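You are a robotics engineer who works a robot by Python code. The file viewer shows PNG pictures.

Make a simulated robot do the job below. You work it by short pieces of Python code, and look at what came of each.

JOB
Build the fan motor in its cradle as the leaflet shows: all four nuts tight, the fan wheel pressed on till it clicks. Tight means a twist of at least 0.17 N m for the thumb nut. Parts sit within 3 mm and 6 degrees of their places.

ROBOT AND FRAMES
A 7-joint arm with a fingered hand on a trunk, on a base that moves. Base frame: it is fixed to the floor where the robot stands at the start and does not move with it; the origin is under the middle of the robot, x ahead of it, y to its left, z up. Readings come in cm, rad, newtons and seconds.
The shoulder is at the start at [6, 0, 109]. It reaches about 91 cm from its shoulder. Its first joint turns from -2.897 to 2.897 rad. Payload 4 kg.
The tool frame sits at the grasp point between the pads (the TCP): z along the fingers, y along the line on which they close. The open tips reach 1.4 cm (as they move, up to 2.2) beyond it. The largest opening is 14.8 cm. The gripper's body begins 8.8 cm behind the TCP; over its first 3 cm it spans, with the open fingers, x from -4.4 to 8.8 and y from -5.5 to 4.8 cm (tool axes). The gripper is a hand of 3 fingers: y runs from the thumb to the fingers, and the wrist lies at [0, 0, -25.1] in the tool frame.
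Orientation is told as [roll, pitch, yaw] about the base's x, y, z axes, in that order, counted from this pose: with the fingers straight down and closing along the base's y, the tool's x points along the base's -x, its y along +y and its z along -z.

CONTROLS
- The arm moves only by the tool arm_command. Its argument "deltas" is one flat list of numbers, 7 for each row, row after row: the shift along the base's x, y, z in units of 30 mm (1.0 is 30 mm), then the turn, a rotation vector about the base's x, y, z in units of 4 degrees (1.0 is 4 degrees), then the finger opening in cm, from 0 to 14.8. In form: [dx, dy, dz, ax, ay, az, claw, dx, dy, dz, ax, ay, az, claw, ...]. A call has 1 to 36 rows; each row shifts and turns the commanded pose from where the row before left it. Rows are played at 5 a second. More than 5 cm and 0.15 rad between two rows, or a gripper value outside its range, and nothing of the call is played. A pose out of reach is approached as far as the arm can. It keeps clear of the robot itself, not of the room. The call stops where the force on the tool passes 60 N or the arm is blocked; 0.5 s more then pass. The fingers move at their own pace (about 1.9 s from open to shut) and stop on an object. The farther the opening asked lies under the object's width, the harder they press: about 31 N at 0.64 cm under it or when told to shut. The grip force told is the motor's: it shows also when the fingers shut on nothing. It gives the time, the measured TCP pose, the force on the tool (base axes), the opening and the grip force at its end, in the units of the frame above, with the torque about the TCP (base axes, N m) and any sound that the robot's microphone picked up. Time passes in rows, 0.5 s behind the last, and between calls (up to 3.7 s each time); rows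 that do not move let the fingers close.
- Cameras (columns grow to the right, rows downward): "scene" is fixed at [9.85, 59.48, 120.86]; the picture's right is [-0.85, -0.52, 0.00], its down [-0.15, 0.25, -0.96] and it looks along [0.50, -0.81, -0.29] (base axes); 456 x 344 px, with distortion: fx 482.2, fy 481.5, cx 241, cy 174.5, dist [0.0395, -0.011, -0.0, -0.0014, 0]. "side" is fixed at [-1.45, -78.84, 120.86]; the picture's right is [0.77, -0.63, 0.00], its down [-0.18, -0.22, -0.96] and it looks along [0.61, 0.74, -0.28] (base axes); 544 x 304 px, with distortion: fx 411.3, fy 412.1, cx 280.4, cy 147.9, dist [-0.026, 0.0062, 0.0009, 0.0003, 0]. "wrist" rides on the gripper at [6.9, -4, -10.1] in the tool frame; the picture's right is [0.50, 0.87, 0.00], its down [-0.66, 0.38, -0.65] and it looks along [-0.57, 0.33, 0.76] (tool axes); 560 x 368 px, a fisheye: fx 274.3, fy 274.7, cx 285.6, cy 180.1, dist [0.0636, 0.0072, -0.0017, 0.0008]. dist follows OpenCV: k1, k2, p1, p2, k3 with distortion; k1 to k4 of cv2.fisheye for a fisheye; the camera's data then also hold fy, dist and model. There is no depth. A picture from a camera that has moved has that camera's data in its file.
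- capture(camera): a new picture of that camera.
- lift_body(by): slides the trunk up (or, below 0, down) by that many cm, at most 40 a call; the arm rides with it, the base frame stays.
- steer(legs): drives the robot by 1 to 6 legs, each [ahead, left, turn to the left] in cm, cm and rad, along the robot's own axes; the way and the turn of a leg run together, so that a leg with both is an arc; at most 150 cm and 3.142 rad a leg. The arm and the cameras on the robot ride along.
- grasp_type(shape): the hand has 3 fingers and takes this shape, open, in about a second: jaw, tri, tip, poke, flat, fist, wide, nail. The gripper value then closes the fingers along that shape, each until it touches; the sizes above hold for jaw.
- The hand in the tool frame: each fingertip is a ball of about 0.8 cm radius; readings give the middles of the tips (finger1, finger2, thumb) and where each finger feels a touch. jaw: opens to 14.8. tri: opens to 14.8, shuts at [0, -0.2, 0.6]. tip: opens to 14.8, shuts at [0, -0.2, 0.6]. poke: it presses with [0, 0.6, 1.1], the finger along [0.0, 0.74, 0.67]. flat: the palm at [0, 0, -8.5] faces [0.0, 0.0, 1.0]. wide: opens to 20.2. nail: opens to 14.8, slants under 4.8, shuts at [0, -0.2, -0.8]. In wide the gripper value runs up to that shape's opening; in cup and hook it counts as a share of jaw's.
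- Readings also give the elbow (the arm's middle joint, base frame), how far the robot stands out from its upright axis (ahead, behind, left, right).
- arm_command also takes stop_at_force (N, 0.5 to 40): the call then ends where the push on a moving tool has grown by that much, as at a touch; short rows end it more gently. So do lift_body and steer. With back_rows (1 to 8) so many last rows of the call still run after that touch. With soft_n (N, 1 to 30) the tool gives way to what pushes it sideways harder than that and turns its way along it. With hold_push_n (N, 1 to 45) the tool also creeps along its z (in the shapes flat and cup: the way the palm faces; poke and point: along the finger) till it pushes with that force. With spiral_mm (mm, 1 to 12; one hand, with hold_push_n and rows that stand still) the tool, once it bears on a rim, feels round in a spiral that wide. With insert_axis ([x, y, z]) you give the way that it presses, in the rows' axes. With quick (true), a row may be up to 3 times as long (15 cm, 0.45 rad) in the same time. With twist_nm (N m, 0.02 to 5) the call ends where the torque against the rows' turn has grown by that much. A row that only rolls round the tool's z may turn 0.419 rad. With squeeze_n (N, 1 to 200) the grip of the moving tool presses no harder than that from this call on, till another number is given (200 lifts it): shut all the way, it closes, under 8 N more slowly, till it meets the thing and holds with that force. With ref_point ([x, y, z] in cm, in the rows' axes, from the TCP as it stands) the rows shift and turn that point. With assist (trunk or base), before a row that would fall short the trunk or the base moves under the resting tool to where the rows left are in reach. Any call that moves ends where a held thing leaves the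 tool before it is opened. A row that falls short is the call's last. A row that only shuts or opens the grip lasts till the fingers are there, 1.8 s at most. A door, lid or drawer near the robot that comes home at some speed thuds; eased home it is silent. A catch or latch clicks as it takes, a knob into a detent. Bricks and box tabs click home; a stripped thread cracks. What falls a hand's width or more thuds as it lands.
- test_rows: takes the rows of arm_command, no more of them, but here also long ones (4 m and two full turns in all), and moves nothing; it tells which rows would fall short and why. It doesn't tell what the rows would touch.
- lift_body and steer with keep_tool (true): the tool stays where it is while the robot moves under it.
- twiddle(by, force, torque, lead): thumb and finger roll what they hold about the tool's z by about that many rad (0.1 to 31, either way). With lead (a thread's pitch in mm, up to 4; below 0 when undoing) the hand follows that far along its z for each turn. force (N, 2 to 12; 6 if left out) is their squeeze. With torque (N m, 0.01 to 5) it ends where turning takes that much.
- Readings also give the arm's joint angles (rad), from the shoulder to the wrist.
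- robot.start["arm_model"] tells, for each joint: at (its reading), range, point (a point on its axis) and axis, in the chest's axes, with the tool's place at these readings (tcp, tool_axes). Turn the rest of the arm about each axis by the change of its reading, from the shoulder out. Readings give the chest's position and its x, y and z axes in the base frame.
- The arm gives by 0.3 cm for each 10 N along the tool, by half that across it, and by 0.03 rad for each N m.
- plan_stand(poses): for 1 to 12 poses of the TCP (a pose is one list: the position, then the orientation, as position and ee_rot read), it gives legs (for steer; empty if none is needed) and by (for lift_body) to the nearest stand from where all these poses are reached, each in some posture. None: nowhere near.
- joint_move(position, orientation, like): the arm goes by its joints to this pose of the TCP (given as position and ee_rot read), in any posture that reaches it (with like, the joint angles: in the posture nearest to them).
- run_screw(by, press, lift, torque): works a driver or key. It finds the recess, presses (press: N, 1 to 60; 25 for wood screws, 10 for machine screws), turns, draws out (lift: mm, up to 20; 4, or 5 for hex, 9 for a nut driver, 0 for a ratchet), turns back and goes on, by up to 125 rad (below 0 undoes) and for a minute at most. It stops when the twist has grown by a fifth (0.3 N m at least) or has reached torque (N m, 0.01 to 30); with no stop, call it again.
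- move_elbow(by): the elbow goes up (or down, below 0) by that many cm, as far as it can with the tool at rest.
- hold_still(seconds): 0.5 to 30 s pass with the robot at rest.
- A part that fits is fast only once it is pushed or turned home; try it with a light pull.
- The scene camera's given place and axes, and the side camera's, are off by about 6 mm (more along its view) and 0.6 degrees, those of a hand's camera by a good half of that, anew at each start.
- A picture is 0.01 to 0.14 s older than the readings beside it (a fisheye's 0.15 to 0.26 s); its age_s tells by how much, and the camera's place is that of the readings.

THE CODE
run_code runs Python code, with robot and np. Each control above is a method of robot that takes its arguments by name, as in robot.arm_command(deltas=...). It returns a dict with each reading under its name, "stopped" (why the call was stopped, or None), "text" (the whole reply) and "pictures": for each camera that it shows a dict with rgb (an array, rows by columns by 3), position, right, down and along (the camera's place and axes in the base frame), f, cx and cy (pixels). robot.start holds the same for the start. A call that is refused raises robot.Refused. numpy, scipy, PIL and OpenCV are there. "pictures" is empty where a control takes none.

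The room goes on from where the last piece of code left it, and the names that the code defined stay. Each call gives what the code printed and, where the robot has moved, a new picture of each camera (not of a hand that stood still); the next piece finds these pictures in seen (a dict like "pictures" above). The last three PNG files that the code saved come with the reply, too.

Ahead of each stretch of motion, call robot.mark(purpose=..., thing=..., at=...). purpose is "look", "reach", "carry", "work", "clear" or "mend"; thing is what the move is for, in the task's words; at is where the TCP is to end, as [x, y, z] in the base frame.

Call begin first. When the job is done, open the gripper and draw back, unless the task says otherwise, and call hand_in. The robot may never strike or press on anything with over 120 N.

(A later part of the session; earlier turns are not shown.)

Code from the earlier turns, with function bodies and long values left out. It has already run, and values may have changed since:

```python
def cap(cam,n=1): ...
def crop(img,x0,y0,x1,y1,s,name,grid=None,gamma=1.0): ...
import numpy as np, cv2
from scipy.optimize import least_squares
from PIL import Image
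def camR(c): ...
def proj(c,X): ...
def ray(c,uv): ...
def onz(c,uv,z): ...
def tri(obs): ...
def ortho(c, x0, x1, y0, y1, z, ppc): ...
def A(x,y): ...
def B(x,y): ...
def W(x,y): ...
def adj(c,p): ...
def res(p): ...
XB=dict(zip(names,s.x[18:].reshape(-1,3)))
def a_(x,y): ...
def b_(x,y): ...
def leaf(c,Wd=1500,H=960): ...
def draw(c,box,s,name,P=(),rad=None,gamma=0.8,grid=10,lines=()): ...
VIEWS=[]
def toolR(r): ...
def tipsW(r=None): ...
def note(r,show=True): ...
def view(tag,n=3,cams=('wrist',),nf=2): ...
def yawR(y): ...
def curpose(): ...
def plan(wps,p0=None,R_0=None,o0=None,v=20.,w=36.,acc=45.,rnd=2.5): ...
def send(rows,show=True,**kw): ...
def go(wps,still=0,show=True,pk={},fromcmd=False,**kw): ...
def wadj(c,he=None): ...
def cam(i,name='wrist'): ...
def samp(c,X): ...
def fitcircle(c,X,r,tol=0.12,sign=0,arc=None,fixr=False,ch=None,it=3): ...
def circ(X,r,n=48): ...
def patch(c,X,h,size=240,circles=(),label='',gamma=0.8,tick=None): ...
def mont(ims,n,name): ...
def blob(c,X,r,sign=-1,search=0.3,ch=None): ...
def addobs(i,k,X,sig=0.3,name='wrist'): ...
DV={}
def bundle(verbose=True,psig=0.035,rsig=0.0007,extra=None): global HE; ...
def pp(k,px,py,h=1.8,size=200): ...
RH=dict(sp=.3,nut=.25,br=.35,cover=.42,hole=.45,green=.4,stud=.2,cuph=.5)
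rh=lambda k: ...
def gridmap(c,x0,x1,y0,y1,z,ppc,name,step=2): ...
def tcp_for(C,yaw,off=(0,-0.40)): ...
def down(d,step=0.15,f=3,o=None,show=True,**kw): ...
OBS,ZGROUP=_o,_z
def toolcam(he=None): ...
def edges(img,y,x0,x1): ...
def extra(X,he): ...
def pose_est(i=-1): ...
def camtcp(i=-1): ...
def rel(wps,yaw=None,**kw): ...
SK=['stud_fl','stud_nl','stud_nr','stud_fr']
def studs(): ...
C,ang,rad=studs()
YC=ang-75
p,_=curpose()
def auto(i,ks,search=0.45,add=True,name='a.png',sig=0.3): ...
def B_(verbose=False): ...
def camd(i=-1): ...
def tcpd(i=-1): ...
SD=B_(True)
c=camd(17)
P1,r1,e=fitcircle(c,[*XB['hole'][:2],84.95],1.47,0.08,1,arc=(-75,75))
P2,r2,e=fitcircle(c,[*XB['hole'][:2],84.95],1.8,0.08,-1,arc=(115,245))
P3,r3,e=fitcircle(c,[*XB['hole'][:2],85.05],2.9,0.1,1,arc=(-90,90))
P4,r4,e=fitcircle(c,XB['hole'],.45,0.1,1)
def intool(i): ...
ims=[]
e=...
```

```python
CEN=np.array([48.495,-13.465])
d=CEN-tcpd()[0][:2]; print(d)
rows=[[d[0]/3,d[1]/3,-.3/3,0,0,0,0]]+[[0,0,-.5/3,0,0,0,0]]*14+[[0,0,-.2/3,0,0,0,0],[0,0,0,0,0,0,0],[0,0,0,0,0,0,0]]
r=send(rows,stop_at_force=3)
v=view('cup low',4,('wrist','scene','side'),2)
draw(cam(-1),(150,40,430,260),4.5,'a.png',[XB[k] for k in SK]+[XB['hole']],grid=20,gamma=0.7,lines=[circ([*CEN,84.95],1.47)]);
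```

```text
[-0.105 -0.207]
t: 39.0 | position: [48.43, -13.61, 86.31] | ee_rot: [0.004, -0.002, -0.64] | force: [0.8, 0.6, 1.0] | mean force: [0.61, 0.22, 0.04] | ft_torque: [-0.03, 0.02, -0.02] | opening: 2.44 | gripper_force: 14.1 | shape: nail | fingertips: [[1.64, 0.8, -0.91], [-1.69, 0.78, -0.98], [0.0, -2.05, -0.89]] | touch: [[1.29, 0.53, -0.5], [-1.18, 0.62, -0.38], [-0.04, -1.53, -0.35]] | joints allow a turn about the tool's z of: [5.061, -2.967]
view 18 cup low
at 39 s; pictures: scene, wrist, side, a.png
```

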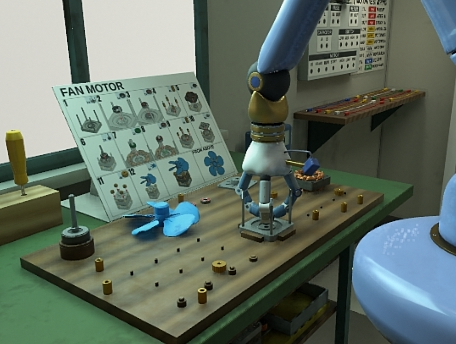

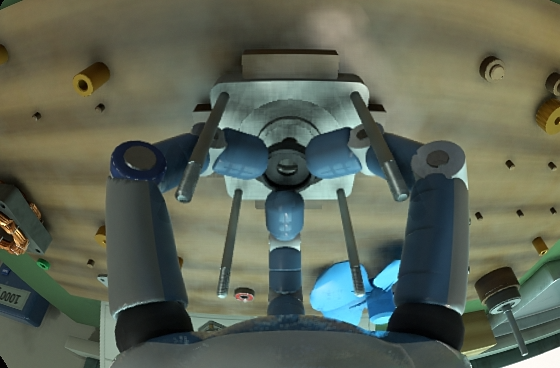

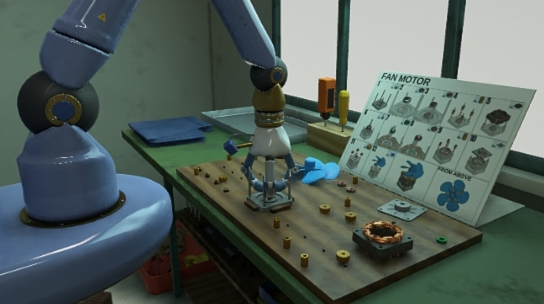

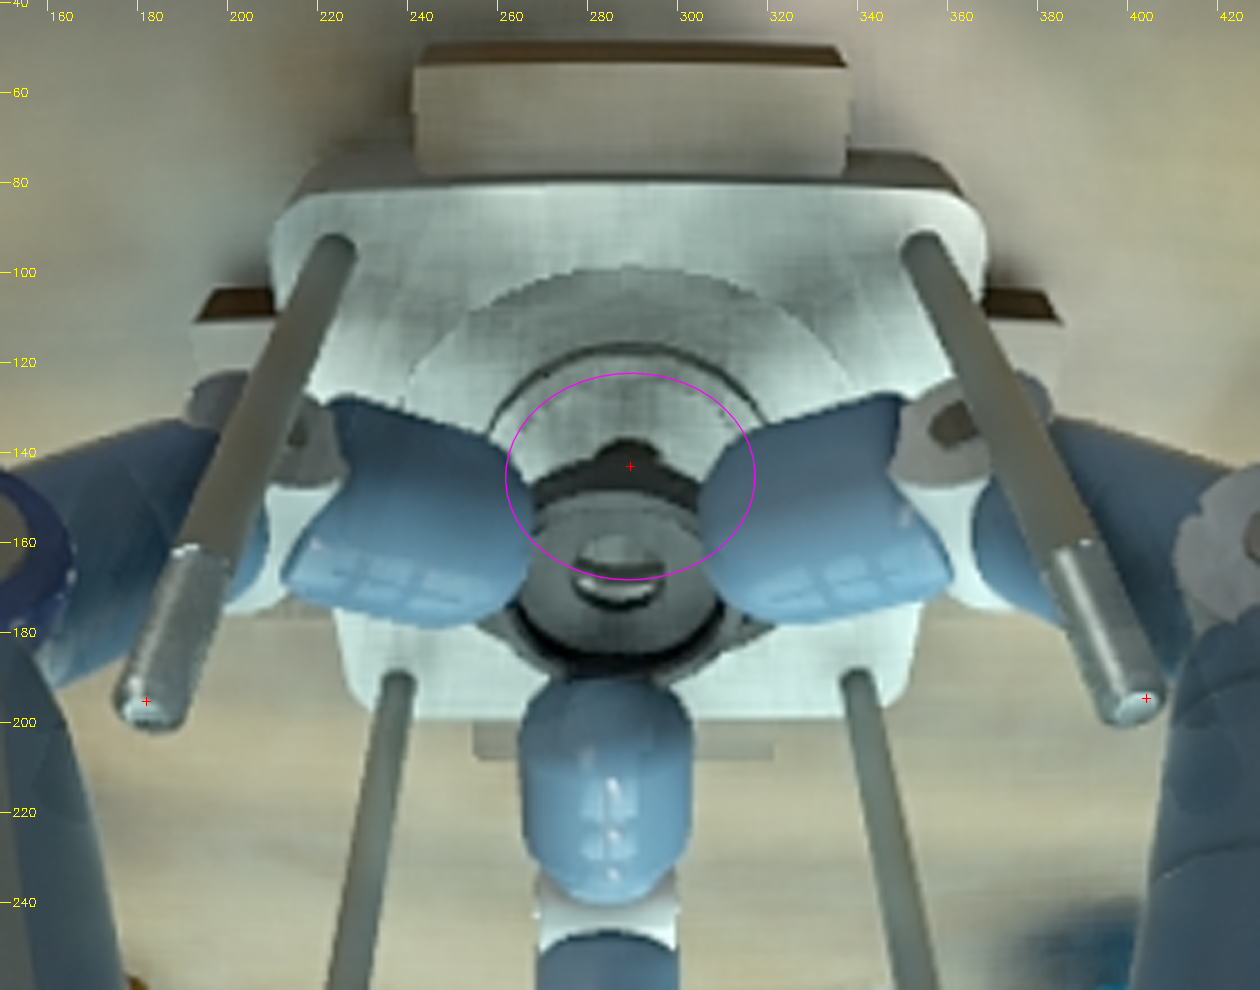

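```python
auto(18,SK+['sp6','br1'],0.25,name='b.png')
SD=B_(True); print(DV[18],tcpd(),studs())
c=camd(18)
P2,r2,e=fitcircle(c,[*CEN,84.95],1.74,0.08,-1,arc=(120,225)); print('boss near top',P2,r2,e)
P3,r3,e=fitcircle(c,[*CEN,85.05],2.89,0.1,0,arc=(120,225),fixr=True); print('recess',P3,r3,e)
t=intool(18)
Hh,rr,e=fitcircle(t,[0,0,-0.15],0.5,0.15,0,arc=(60,240)); print(Hh,rr,e)
p=tcpd()[0]
draw(c,(245,105,330,205),10,'a.png',gamma=0.6,lines=[circ(p+[0,0,.6],1.38),circ(p+[0,0,0],1.38),circ([*CEN,84.95],1.47)]);
```

```text
stud_fl [ 0.1  -0.02]; stud_nl [ 0.01 -0.09]; stud_nr [-0.01 -0.08]; stud_fr [ 0.11 -0.02]; sp6 [ 0.1 -0. ]; br1 [-0.01 -0.02]; 
0 scene rms 0.23 []
0 side rms 0.22 []
0 wrist rms 0.21 []
1 wrist rms 0.13 []
2 wrist rms 0.08 []
6 wrist rms 0.10 []
7 wrist rms 0.12 []
8 wrist rms 0.03 []
17 wrist rms 0.17 []
18 wrist rms 0.24 []
HE [-0.058  0.268 -0.681  0.003  0.001  0.002] sd [0.042 0.119 0.116 0.002 0.002 0.002]
{'scene': array([-0.202, -0.005, -0.951,  0.006, -0.003, -0.009]), 'side': array([-0.056, -0.015, -0.039, -0.002,  0.002,  0.002])}
[-0.003  0.05   0.02  -0.001  0.002 -0.002] (array([ 48.503, -13.584,  86.251]), array([[-0.801,  0.599,  0.001],
       [ 0.599,  0.801, -0.001],
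       [-0.002,  0.   , -1.   ]])) (array([ 48.504, -13.47 ,  91.806]), np.float64(38.76075339769956), np.float64(4.38570758853906))
boss near top [ 48.505 -13.461  84.95 ] 1.7379382936824637 0.010455693060656635
recess [ 48.539 -13.471  85.05 ] 2.89 0.013033805604255821
[-0.018  0.014 -0.15 ] 0.5096262979722356 0.011825117577094535
at 39 s; pictures: b.png, a.png
```

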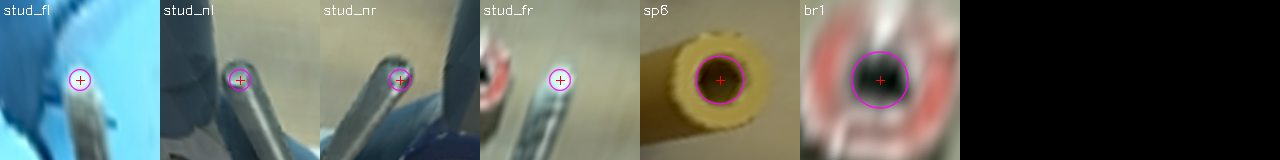

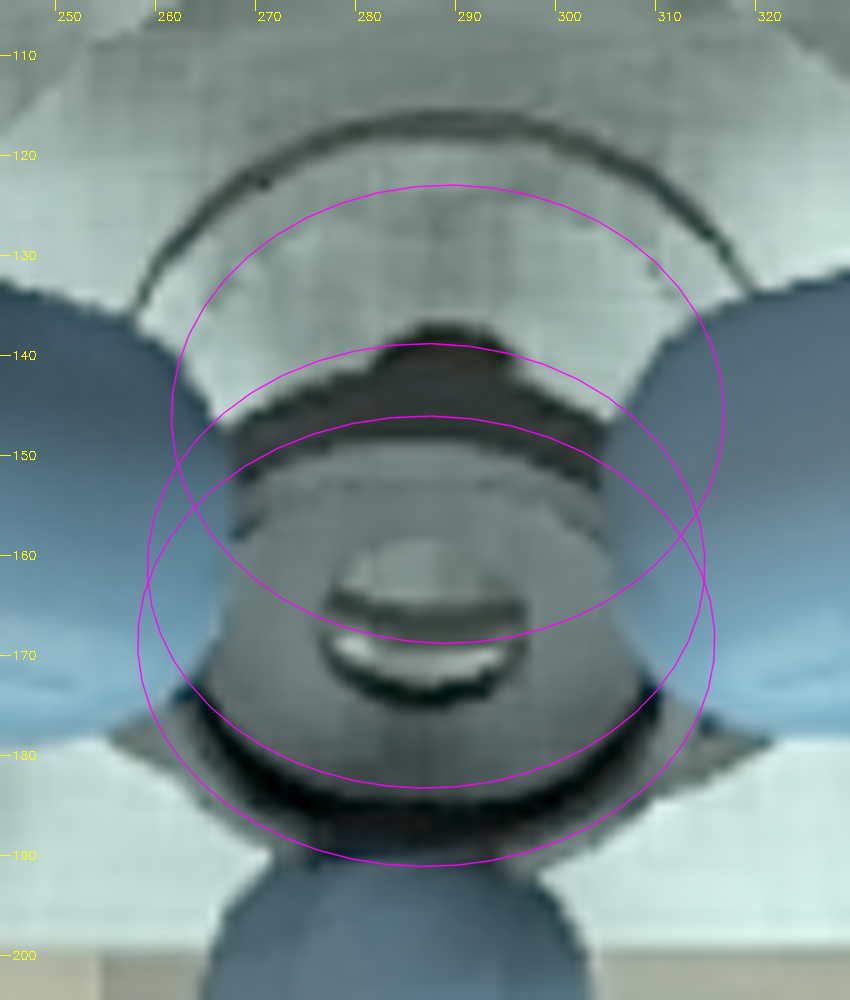

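```python
for k in SK: OBS[(18,'wrist',k)]=(OBS[(18,'wrist',k)][0],1.0)
rows=[[0,0.12/3,-.3/3,0,0,0,0],[0,0,-.35/3,0,0,0,0],[0,0,-.2/3,0,0,0,0]]+[[0,0,-.12/3,0,0,0,0]]*8
r=send(rows,stop_at_force=2.5)
v=view('cup touch base',4)
c=cam(-1);p=camtcp()[0]
draw(c,(245,105,330,205),10,'a.png',gamma=0.6,lines=[circ([*CEN,84.95],1.47),circ([*CEN,84.95],1.74)]);
```

```text
t: 41.7 | position: [48.34, -13.5, 84.87] | ee_rot: [0.002, -0.001, -0.641] | force: [0.1, -0.1, 1.7] | ft_torque: [-0.02, 0.01, 0.03] | opening: 2.49 | gripper_force: 13.6 | shape: nail | fingertips: [[1.64, 0.8, -0.91], [-1.61, 0.81, -0.94], [0.0, -2.05, -0.89]] | touch: [[1.34, 0.52, -0.42], [-1.21, 0.62, -0.42], [0.03, -1.46, -0.48]] | joints allow a turn about the tool's z of: [5.061, -2.967] | stopped in row 11: the force on the tool changed by as much as was asked; the commanded pose now lies on the row's line, as far along as the tool got
view 19 cup touch base
at 42 s; pictures: scene, wrist, side, a.png
```

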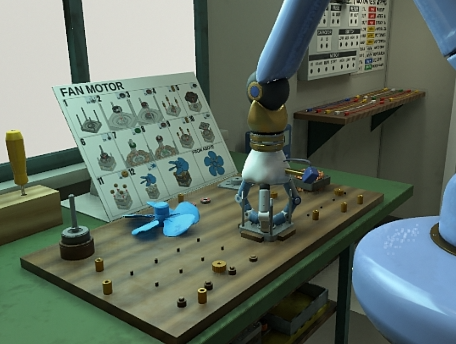

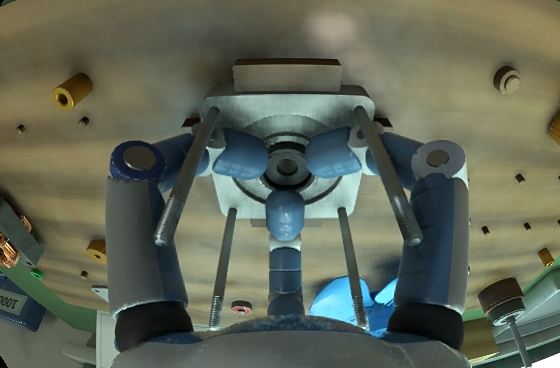

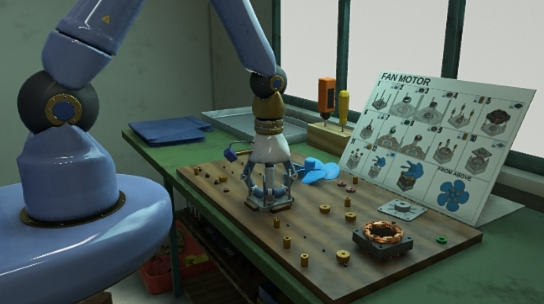

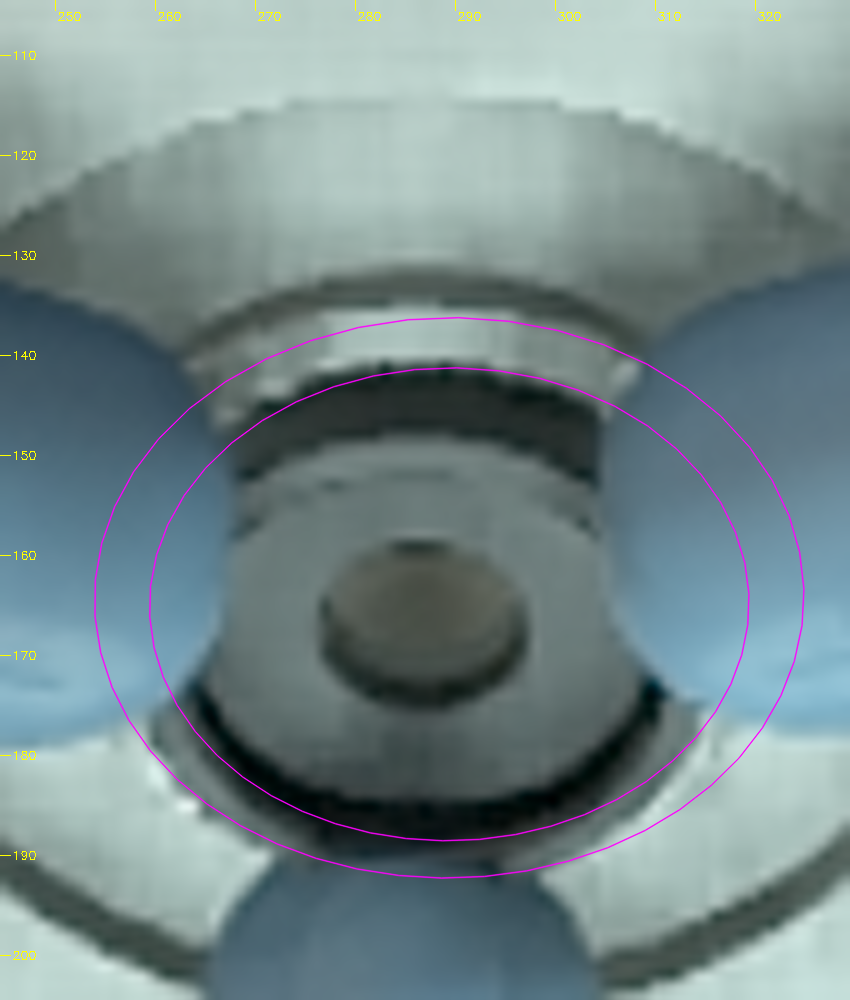

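```python
robot.mark(purpose='clear',thing='black cup',at=[48.4,-13.5,86])
r=send([[0,0,0,0,0,0,3.1],[0,0,0,0,0,0,3.6],[0,0,0,0,0,0,3.6],[0,0,.4/3,0,0,0,3.6],[0,0,.4/3,0,0,0,3.6],[0,0,0,0,0,0,3.6]])
v=view('cup released',4,('wrist','scene','side'),3)
c=cam(-1)
a=draw(c,(240,100,335,205),8,None,gamma=0.6);
u=proj(cam(-1,'scene'),[*CEN,85]); b=draw(cam(-1,'scene'),(u[0]-30,u[1]-35,u[0]+30,u[1]+25),12,None,gamma=0.7)
mont([a,b],2,'a.png')
```

```text
t: 44.0 | position: [48.48, -13.43, 85.65] | ee_rot: [0.004, -0.001, -0.641] | force: [-0.6, 0.1, -0.2] | ft_torque: [0.0, -0.03, 0.0] | opening: 3.58 | gripper_force: 0.1 | shape: nail | fingertips: [[2.35, 1.16, -0.87], [-2.18, 1.19, -0.79], [0.0, -2.57, -0.86]] | joints allow a turn about the tool's z of: [5.061, -2.967]
view 20 cup released
at 44 s; pictures: scene, wrist, side, a.png
```

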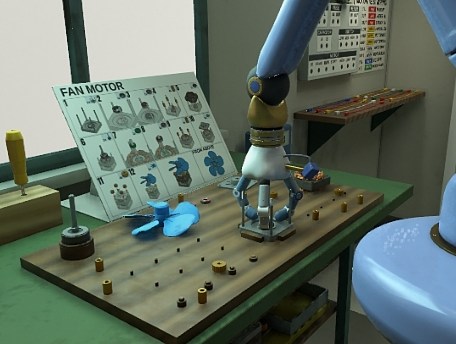

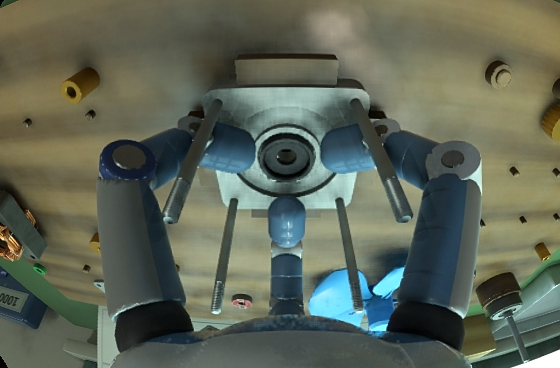

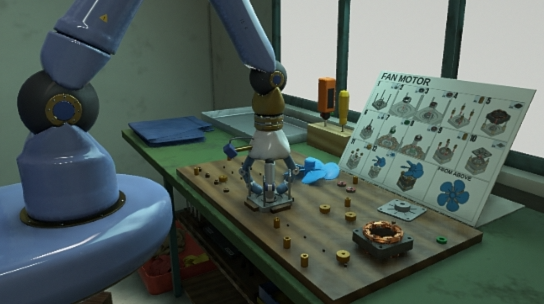

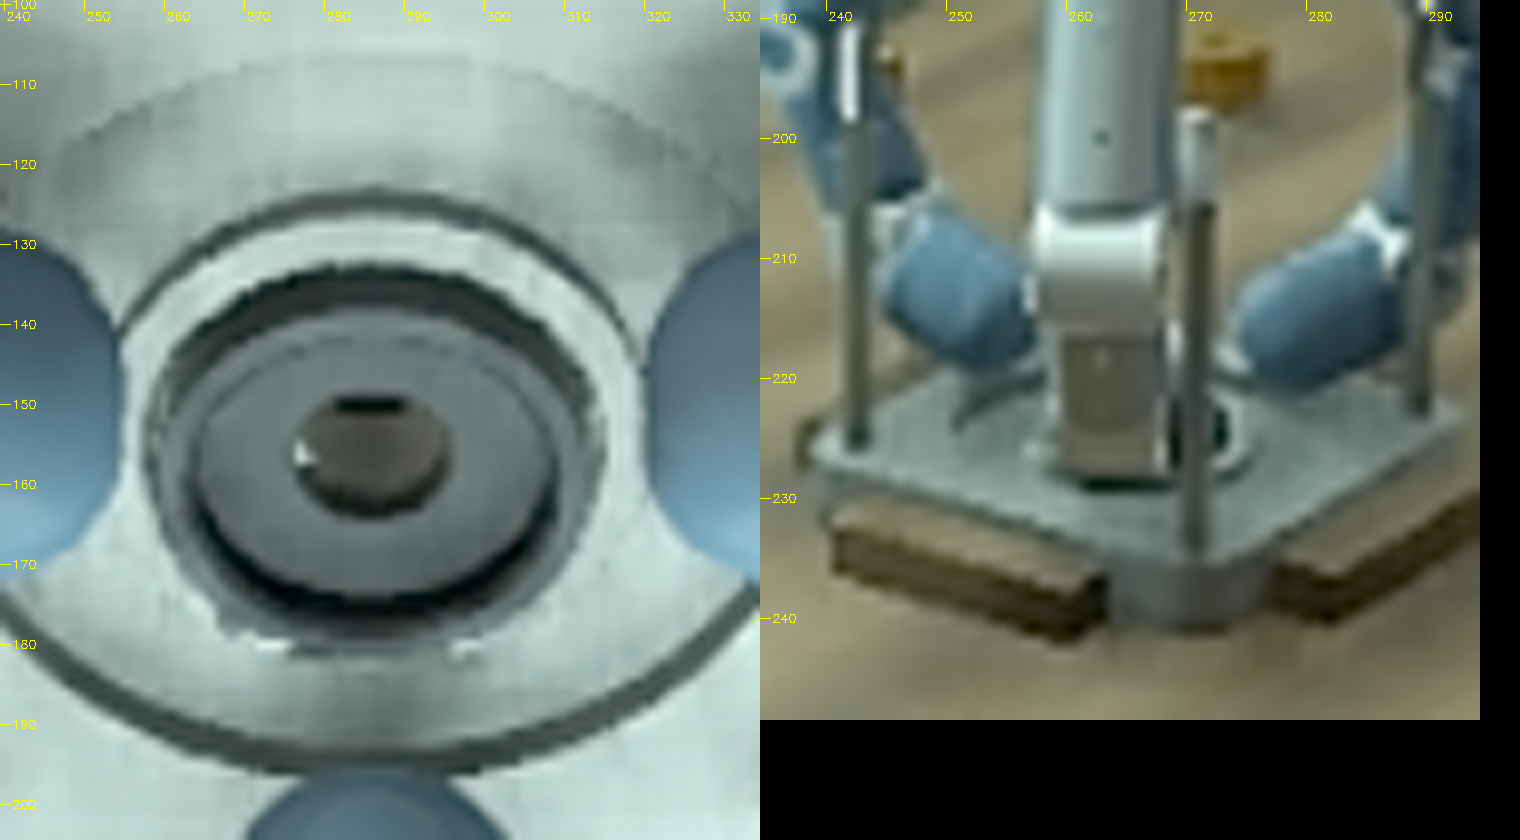

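```python
def pnp(i,circs=(),pts=(),psig=0.1,rsig=0.003,show=True):
    """fit this view's camera to known level circles (centre,r,arc,sign) and blobs of the map"""
    i=i%len(VIEWS); c0=cam(i); DV.setdefault(i,np.zeros(6))
    for it in range(3):
        c=camd(i); E=[]
        for C_,r_,arc,sg in circs:
            a=np.radians(np.concatenate([np.linspace(p,q,max(int(abs(q-p)/5),3)) for p,q in np.reshape(arc,(-1,2))])); t=np.linspace(-1,1,41)*(0.14,0.08,0.06)[it]
            P=np.array(C_)+np.stack([np.cos(a)[:,None]*(r_+t),np.sin(a)[:,None]*(r_+t),0*a[:,None]*t],-1)
            G=np.gradient(cv2.GaussianBlur(samp(c,P).mean(-1),(5,1),1.0),axis=1); G=np.abs(G) if sg==0 else G*sg
            E.append((proj(c,P[np.arange(len(a)),G.argmax(1)]),np.array(C_),r_))
        Bp=[(proj(c,blob(c,XB[k],rh(k),1 if k.startswith('stud') else -1,(0.4,0.15,0.1)[it])),XB[k]) for k in pts]
        def f(p):
            c=adj(c0,p); r=[p[:3]/psig,p[3:]/rsig]
            for uv,C_,r_ in E: r.append((np.linalg.norm(onz(c,uv,C_[2])[:,:2]-C_[:2],axis=1)-r_)/0.04)
            for uv,X in Bp: r.append((proj(c,X)-uv)/0.4)
            return np.concatenate(r)
        s=least_squares(f,DV[i],loss='soft_l1'); DV[i]=s.x
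    if show: print('pnp',i,np.round(s.x,3),'rms',np.round(np.sqrt(np.mean(s.fun[6:]**2)),2),'tcp',np.round(tcpd(i)[0],3),'tilt',np.round(tcpd(i)[1][:2,2],4))
CEN=np.array([48.505,-13.465])
pnp(20,[([*CEN,84.95],1.74,(115,232),-1),([*CEN,85.05],2.89,(-50,-15,5,38),1),([*CEN,85.05],2.89,(130,215),0)],['sp6','br1'])
c=camd(20)
for z in (85.1,85.2,85.3,85.4):
    print(z,fitcircle(c,[*CEN,z],1.38,0.1,-1,arc=(125,220),fixr=True),fitcircle(c,[*CEN,z],1.14,0.1,1,arc=(-70,55),fixr=True))
for z in (84.75,84.85,84.95): print(z,fitcircle(c,[*CEN,z],.5,0.1,1,arc=(-80,70),fixr=True))
c13=cam(13);print('ref')
X13=onz(c13,(284.5,169),84.42)
print(fitcircle(c13,X13,1.38,0.1,-1,arc=(115,210),fixr=True),fitcircle(c13,X13,1.14,0.1,1,arc=(-80,45),fixr=True),fitcircle(c13,X13-[0,0,.42],.5,0.1,1,arc=(-90,60),fixr=True))
draw(c,(245,110,330,195),11,'a.png',gamma=0.6,lines=[circ([*CEN,84.95],1.47),circ([*CEN,84.95],1.74),circ([*CEN,85.2],1.38)]);
```

```text
pnp 20 [ 0.018 -0.049  0.02   0.    -0.001  0.001] rms 0.42 tcp [ 48.478 -13.411  85.531] tilt [0.004 0.003]
85.1 (array([ 48.483, -13.476,  85.1  ]), 1.38, 0.010396172531997983) (array([ 48.698, -13.477,  85.1  ]), 1.14, 0.01678262847723122)
85.2 (array([ 48.657, -13.481,  85.2  ]), 1.38, 0.007087806930051954) (array([ 48.706, -13.498,  85.2  ]), 1.14, 0.008531753324616309)
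85.3 (array([ 48.596, -13.473,  85.3  ]), 1.38, 0.005796861307419521) (array([ 48.647, -13.488,  85.3  ]), 1.14, 0.009287593227527813)
85.4 (array([ 48.531, -13.469,  85.4  ]), 1.38, 0.005388710659802287) (array([ 48.562, -13.473,  85.4  ]), 1.14, 0.010538650458838728)
84.75 (array([ 48.724, -13.494,  84.75 ]), 0.5, 0.013189001854696847)
84.85 (array([ 48.642, -13.487,  84.85 ]), 0.5, 0.011981049310547998)
84.95 (array([ 48.569, -13.478,  84.95 ]), 0.5, 0.009200331164912978)
ref
(array([45.858, 16.687, 84.42 ]), 1.38, 0.007943316826724445) (array([45.917, 16.644, 84.42 ]), 1.14, 0.008531164810142267) (array([45.898, 16.668, 84.   ]), 0.5, 0.006315641936585403)
at 44 s; pictures: a.png
```

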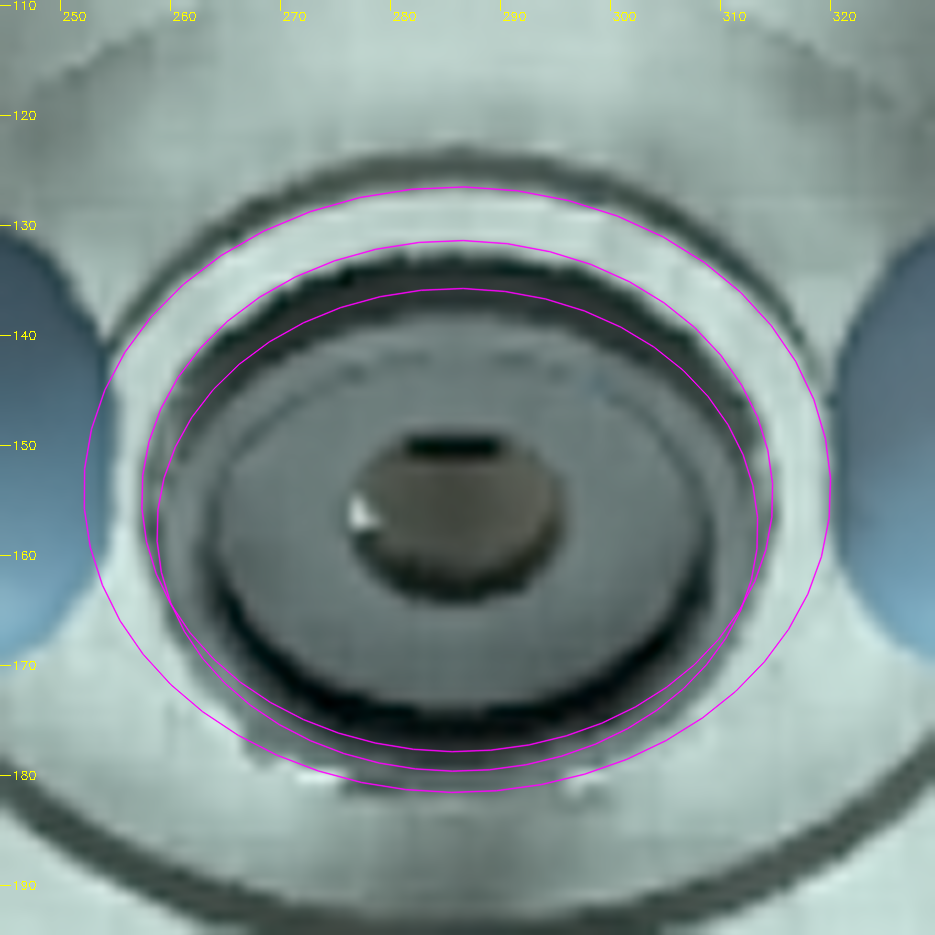

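```python
robot.mark(purpose='reach',thing='red bearing',at=[67.0,-20.2,83.8])
p,_=curpose(); b=XB['br1']; print(b)
r=go([dict(p=[p[0],p[1],94.2],v=12,rnd=1.5),dict(p=[60,-18,94],v=22,rnd=4),dict(p=[b[0],b[1],89.5],yaw=-38,v=22),dict(p=[b[0],b[1],86.6],v=8)],still=2)
v=view('above br1',4)
draw(cam(-1),(100,20,470,300),3.5,'a.png',[XB[k] for k in ('br1','br2','sp4','sp5','cover','nut2','nut3')],grid=20);
```

```text
[ 67.054 -20.3    84.456]
t: 47.0 | position: [67.11, -20.24, 86.52] | ee_rot: [-0.005, -0.002, -0.664] | force: [-0.2, -0.1, -0.7] | mean force: [0.14, -0.58, 0.1] | ft_torque: [0.0, 0.0, 0.01] | opening: 3.58 | gripper_force: 0.0 | shape: nail | fingertips: [[2.35, 1.16, -0.87], [-2.18, 1.19, -0.79], [0.0, -2.57, -0.86]] | joints allow a turn about the tool's z of: [4.712, -2.443]
rows 15 err [ 0.06  0.06 -0.08] rot err deg [-0.3   0.09 -0.04]
view 21 above br1
at 47 s; pictures: scene, wrist, side, a.png
```

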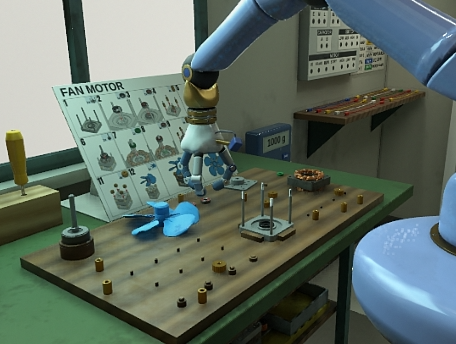

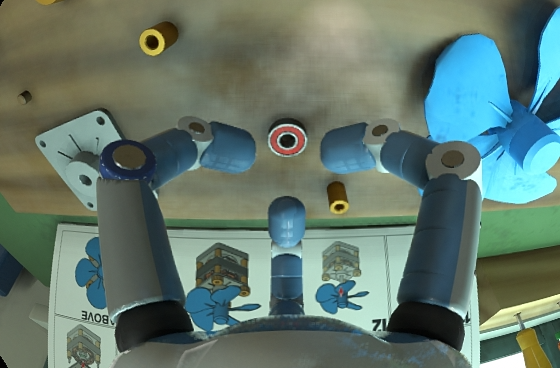

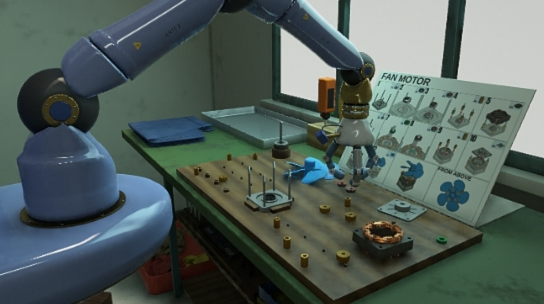

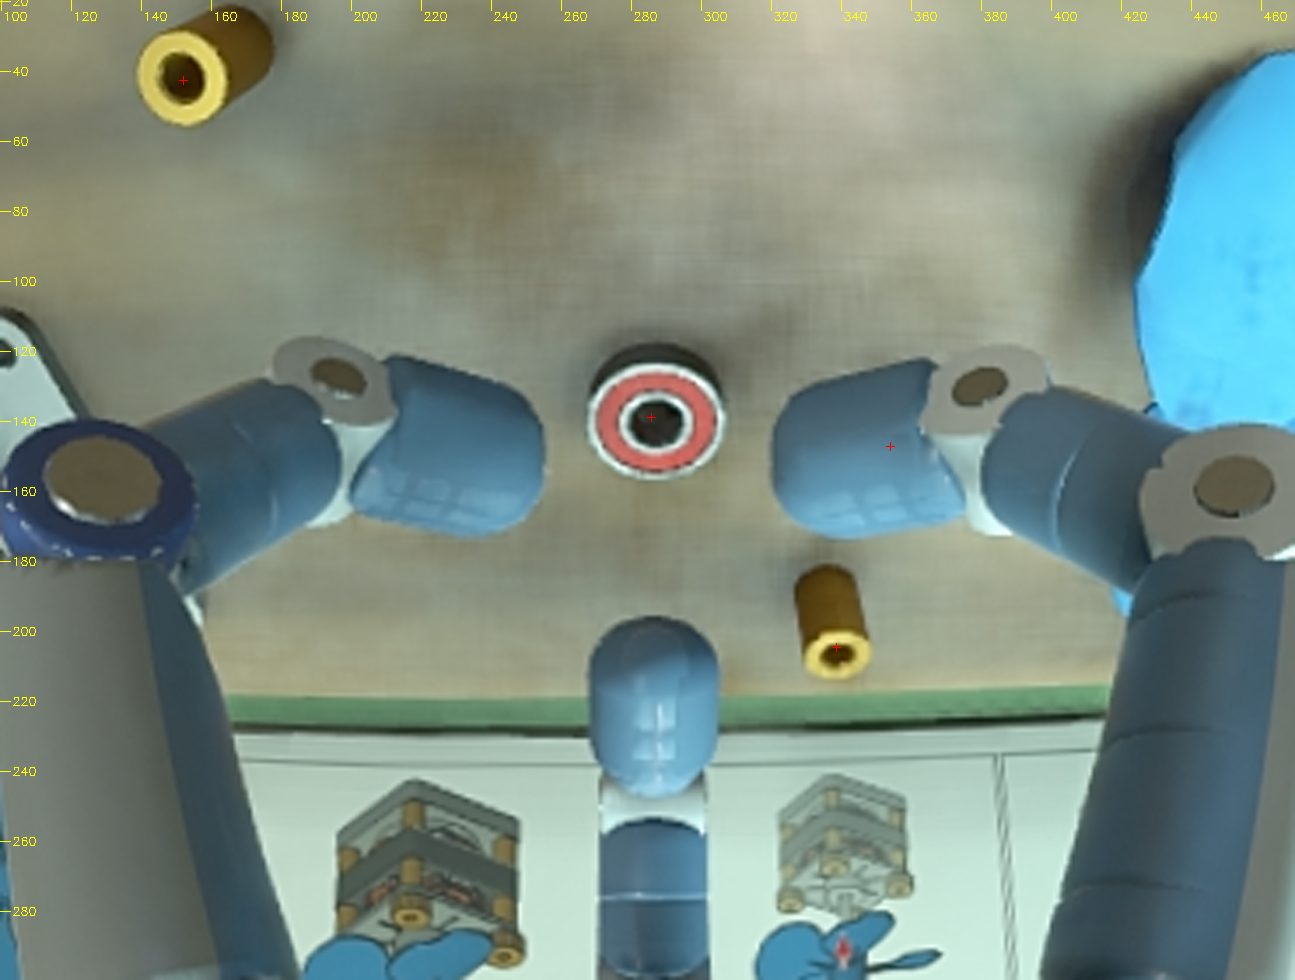

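```python
auto(21,['br1','sp4','sp5'],0.3,name='b.png'); SD=B_()
c=camd(21); X,rr,e=fitcircle(c,XB['br1'],1.08,0.1,-1); print(X,rr,e)
X2,rr2,e=fitcircle(c,XB['br1'],.35,0.1,1); print(X2,rr2,e)
X3,rr3,e=fitcircle(c,[*X[:2],83.82],1.08,0.1,1,arc=(130,215),fixr=True); print(X3,rr3,e)
p,R=tcpd(); d=X-p; print(p,d,R[:2,2])
r=rel([dict(d=[d[0],d[1],-0.9],v=5),dict(d=[d[0],d[1],-2.15],v=4)],yaw=-38)
r=down(1.0,0.15,3)
v=view('br1 down',2)
a=draw(cam(-1),(220,115,355,230),5,None,gamma=0.6,lines=[circ(camtcp()[0]+[0,0,.7],1.08)])
Image.fromarray(a).save('a.png')
```

```text
br1 [0.14 0.05]; sp4 [0.23 0.03]; sp5 [-0.03 -0.01]; 
[ 67.071 -20.252  84.486] 1.0770796859756802 0.009778204340397223
[ 67.077 -20.247  84.486] 0.4489510703651425 0.005812246309793184
[ 67.06  -20.252  83.82 ] 1.08 0.007316319503374746
[ 67.087 -20.238  86.474] [-0.016 -0.014 -1.988] [-0.001 -0.003]
t: 48.1 | position: [66.93, -20.25, 84.44] | ee_rot: [0.001, 0.007, -0.663] | force: [0.5, 0.2, 0.5] | ft_torque: [-0.05, 0.01, -0.01] | opening: 3.58 | gripper_force: 0.0 | shape: nail | fingertips: [[2.35, 1.16, -0.87], [-2.18, 1.19, -0.79], [0.0, -2.57, -0.86]] | joints allow a turn about the tool's z of: [4.712, -2.443]
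rows 4 err [-0.16  0.    0.07] rot err deg [0.29 0.28 0.01]
t: 50.0 | position: [67.06, -20.29, 83.8] | ee_rot: [0.002, 0.004, -0.664] | force: [0.2, -0.5, 3.5] | ft_torque: [0.0, -0.02, -0.01] | opening: 3.59 | gripper_force: 0.1 | shape: nail | fingertips: [[2.23, 1.33, -0.83], [-2.24, 1.31, -0.77], [0.0, -2.57, -0.86]] | touch: [[1.78, 1.18, 0.0], [-1.78, 1.03, 0.0], -] | joints allow a turn about the tool's z of: [4.712, -2.443] | stopped in row 7: the force on the tool changed by as much as was asked; the commanded pose now lies on the row's line, as far along as the tool got
view 22 br1 down
at 50 s; pictures: scene, wrist, side, b.png, a.png
```

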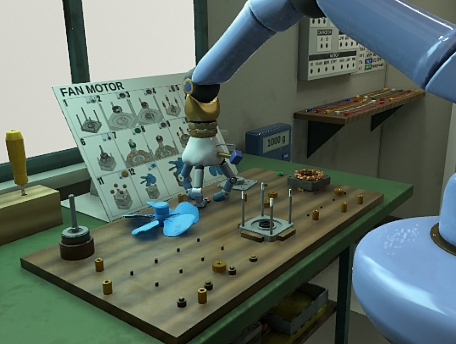

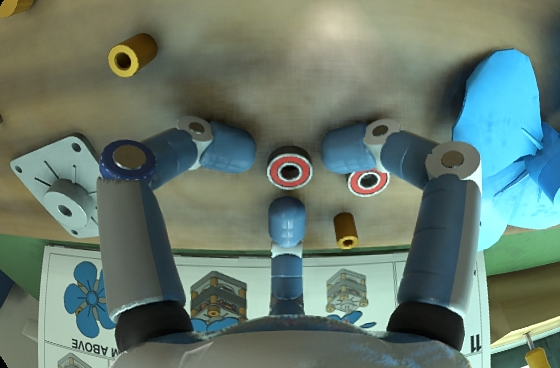

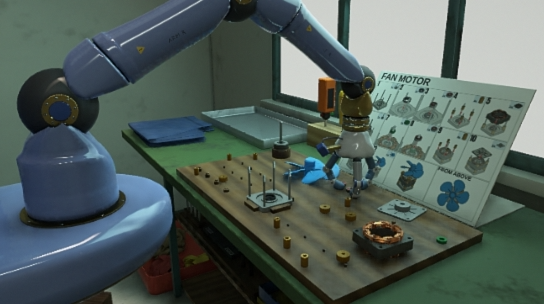

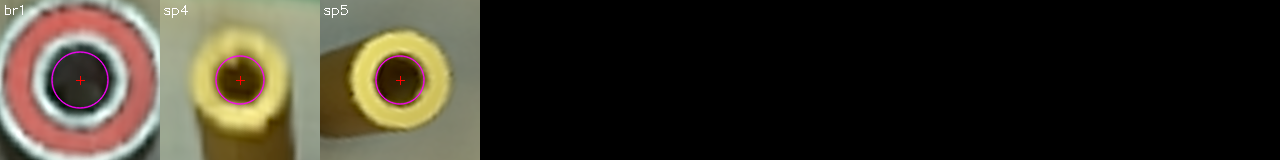

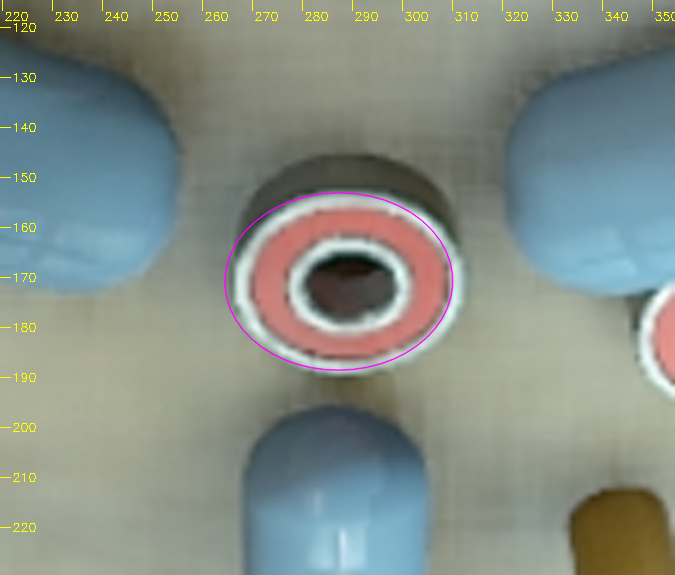

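```python
r=send([[0,0,0,0,0,0,0]]*6,squeeze_n=14,hold_push_n=6)
v=view('br1 shut',2)
a=draw(cam(-1),(240,125,335,215),7,None,gamma=0.7)
robot.mark(purpose='carry',thing='red bearing',at=[48.5,-13.47,85.2])
r=send([[0,0,.6/3,0,0,0,0],[0,0,.8/3,0,0,0,0],[0,0,.6/3,0,0,0,0]])
v=view('br1 lifted',3)
t=intool(-1)
b=draw(t,(240,125,335,215),7,None,gamma=0.7,lines=[circ([0,0,-.8],1.1)])
mont([a,b],2,'a.png')
```

```text
t: 52.5 | position: [67.05, -20.39, 83.64] | ee_rot: [0.0, 0.004, -0.664] | force: [0.6, -0.1, 5.2] | mean force: [0.26, 0.18, 4.92] | ft_torque: [0.02, 0.01, -0.02] | opening: 1.95 | gripper_force: 13.8 | shape: nail | fingertips: [[1.4, 0.71, -0.95], [-1.36, 0.77, -1.03], [-0.03, -1.68, -0.92]] | touch: [[0.98, 0.47, -0.61], [-0.9, 0.57, -0.61], [-0.12, -1.2, -0.61]] | joints allow a turn about the tool's z of: [4.712, -2.443]
view 23 br1 shut
t: 53.3 | position: [67.11, -20.31, 85.15] | ee_rot: [0.002, 0.004, -0.664] | force: [-0.1, -0.5, 0.4] | ft_torque: [0.04, 0.02, 0.02] | opening: 1.88 | gripper_force: 14.3 | shape: nail | fingertips: [[1.4, 0.71, -0.95], [-1.25, 0.8, -0.86], [-0.01, -1.67, -0.88]] | touch: [[0.9, 0.44, -0.72], [-0.93, 0.44, -0.71], [0.01, -1.23, -0.73]] | joints allow a turn about the tool's z of: [4.712, -2.443]
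view 24 br1 lifted
at 53 s; pictures: scene, wrist, side, a.png
```

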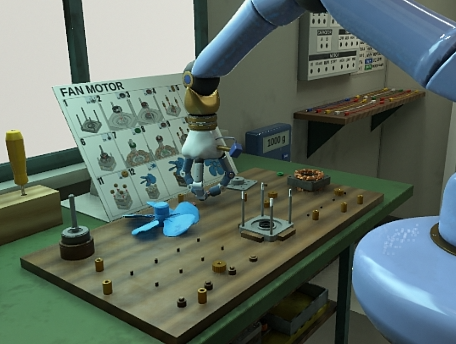

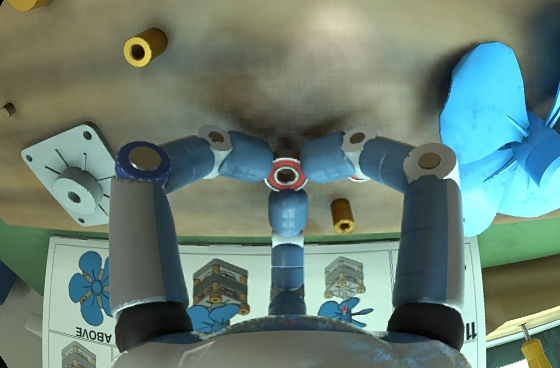

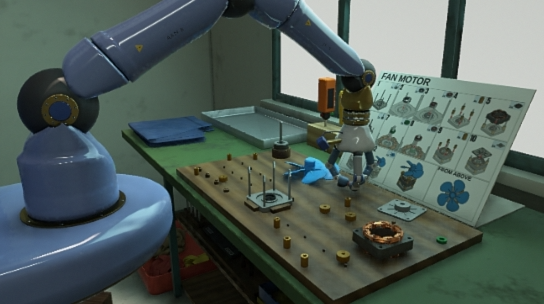

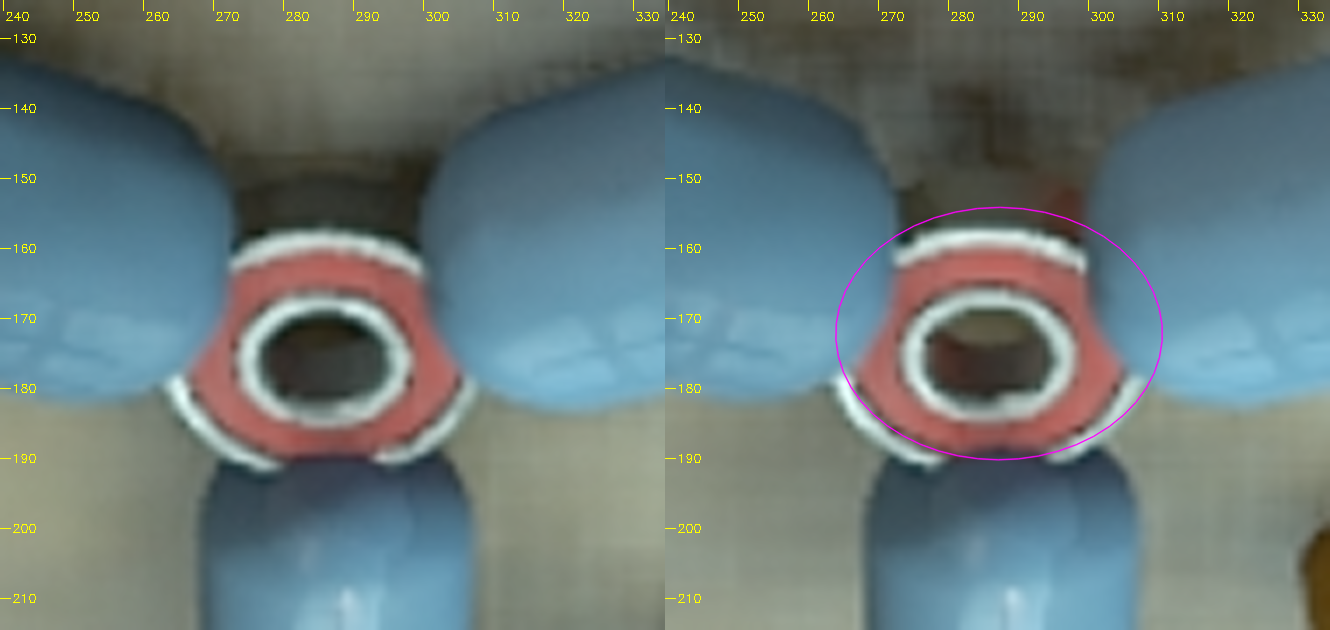

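```python
for key in [k for k in OBS if k[2]=='br1' and k[0]>21]: OBS.pop(key)
C,ang,rad=studs(); YC=ang-75; CEN=C[:2].copy(); print(C,ang,XB['hole'])
p,_=curpose()
r=go([dict(p=[p[0],p[1],89],v=10),dict(p=[59,-17.5,94.2],v=18,rnd=4),dict(p=[CEN[0],CEN[1],93.4],yaw=YC,v=18)],still=2)
v=view('br1 over base',4)
auto(-1,SK+['sp5','sp6','sp7','nut1','nut4'],0.4,name='b.png'); SD=B_()
print(DV[len(VIEWS)-1],tcpd(),studs())
c=camd(-1); CEN=studs()[0][:2]
a=draw(c,(240,50,335,215),6,None,gamma=0.7,lines=[circ([*CEN,85.22],1.38),circ([*CEN,84.95],1.74)])
mont([a,patch(c,[*CEN,85.22],2.2,600)],2,'a.png')
for z in (85.2,85.3,85.4): print(z,fitcircle(c,[*CEN,z],1.14,0.12,1,arc=(-90,80),fixr=True),fitcircle(c,[*CEN,z],1.38,0.1,1,arc=(-90,80),fixr=True))
```

```text
[ 48.522 -13.451  91.779] 38.67233099069347 [ 48.516 -13.47   84.603]
t: 56.0 | position: [48.45, -13.53, 93.56] | ee_rot: [0.003, 0.001, -0.629] | force: [0.5, 0.2, -0.3] | mean force: [-0.33, 0.25, -0.49] | ft_torque: [-0.01, -0.01, 0.0] | opening: 1.87 | gripper_force: 14.4 | shape: nail | fingertips: [[1.4, 0.71, -0.95], [-1.25, 0.8, -0.86], [-0.01, -1.67, -0.88]] | touch: [[0.93, 0.4, -0.74], [-0.93, 0.47, -0.65], [0.03, -1.2, -0.66]] | joints allow a turn about the tool's z of: [5.061, -2.967]
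rows 13 err [-0.07 -0.08  0.16] rot err deg [ 0.17 -0.06  0.29]
view 25 br1 over base
stud_fl [-0.05  0.1 ]; stud_nl [-0.03  0.09]; stud_nr [-0.01  0.07]; stud_fr [-0.02  0.11]; sp5 [-0.1  0.1]; sp6 [-0.07  0.09]; sp7 [-0.08  0.09]; nut1 [0.04 0.08]; nut4 [-0.11  0.07]; 
[-0.002 -0.078 -0.004 -0.    -0.001  0.002] (array([ 48.385, -13.303,  93.508]), array([[-0.81 ,  0.586,  0.003],
       [ 0.586,  0.81 ,  0.002],
       [-0.001,  0.003, -1.   ]])) (array([ 48.528, -13.43 ,  91.784]), np.float64(38.80255379631534), np.float64(4.3886087759624886))
85.2 (array([ 48.62, -13.46,  85.2 ]), 1.14, 0.02508483538235351) (array([ 48.581, -13.453,  85.2  ]), 1.38, 0.01431970484751266)
85.3 (array([ 48.571, -13.458,  85.3  ]), 1.14, 0.0194811327255201) (array([ 48.528, -13.447,  85.3  ]), 1.38, 0.010520274573481814)
85.4 (array([ 48.52 , -13.451,  85.4  ]), 1.14, 0.019007492216005617) (array([ 48.471, -13.438,  85.4  ]), 1.38, 0.01581858885003784)
at 56 s; pictures: scene, wrist, side, b.png, a.png
```

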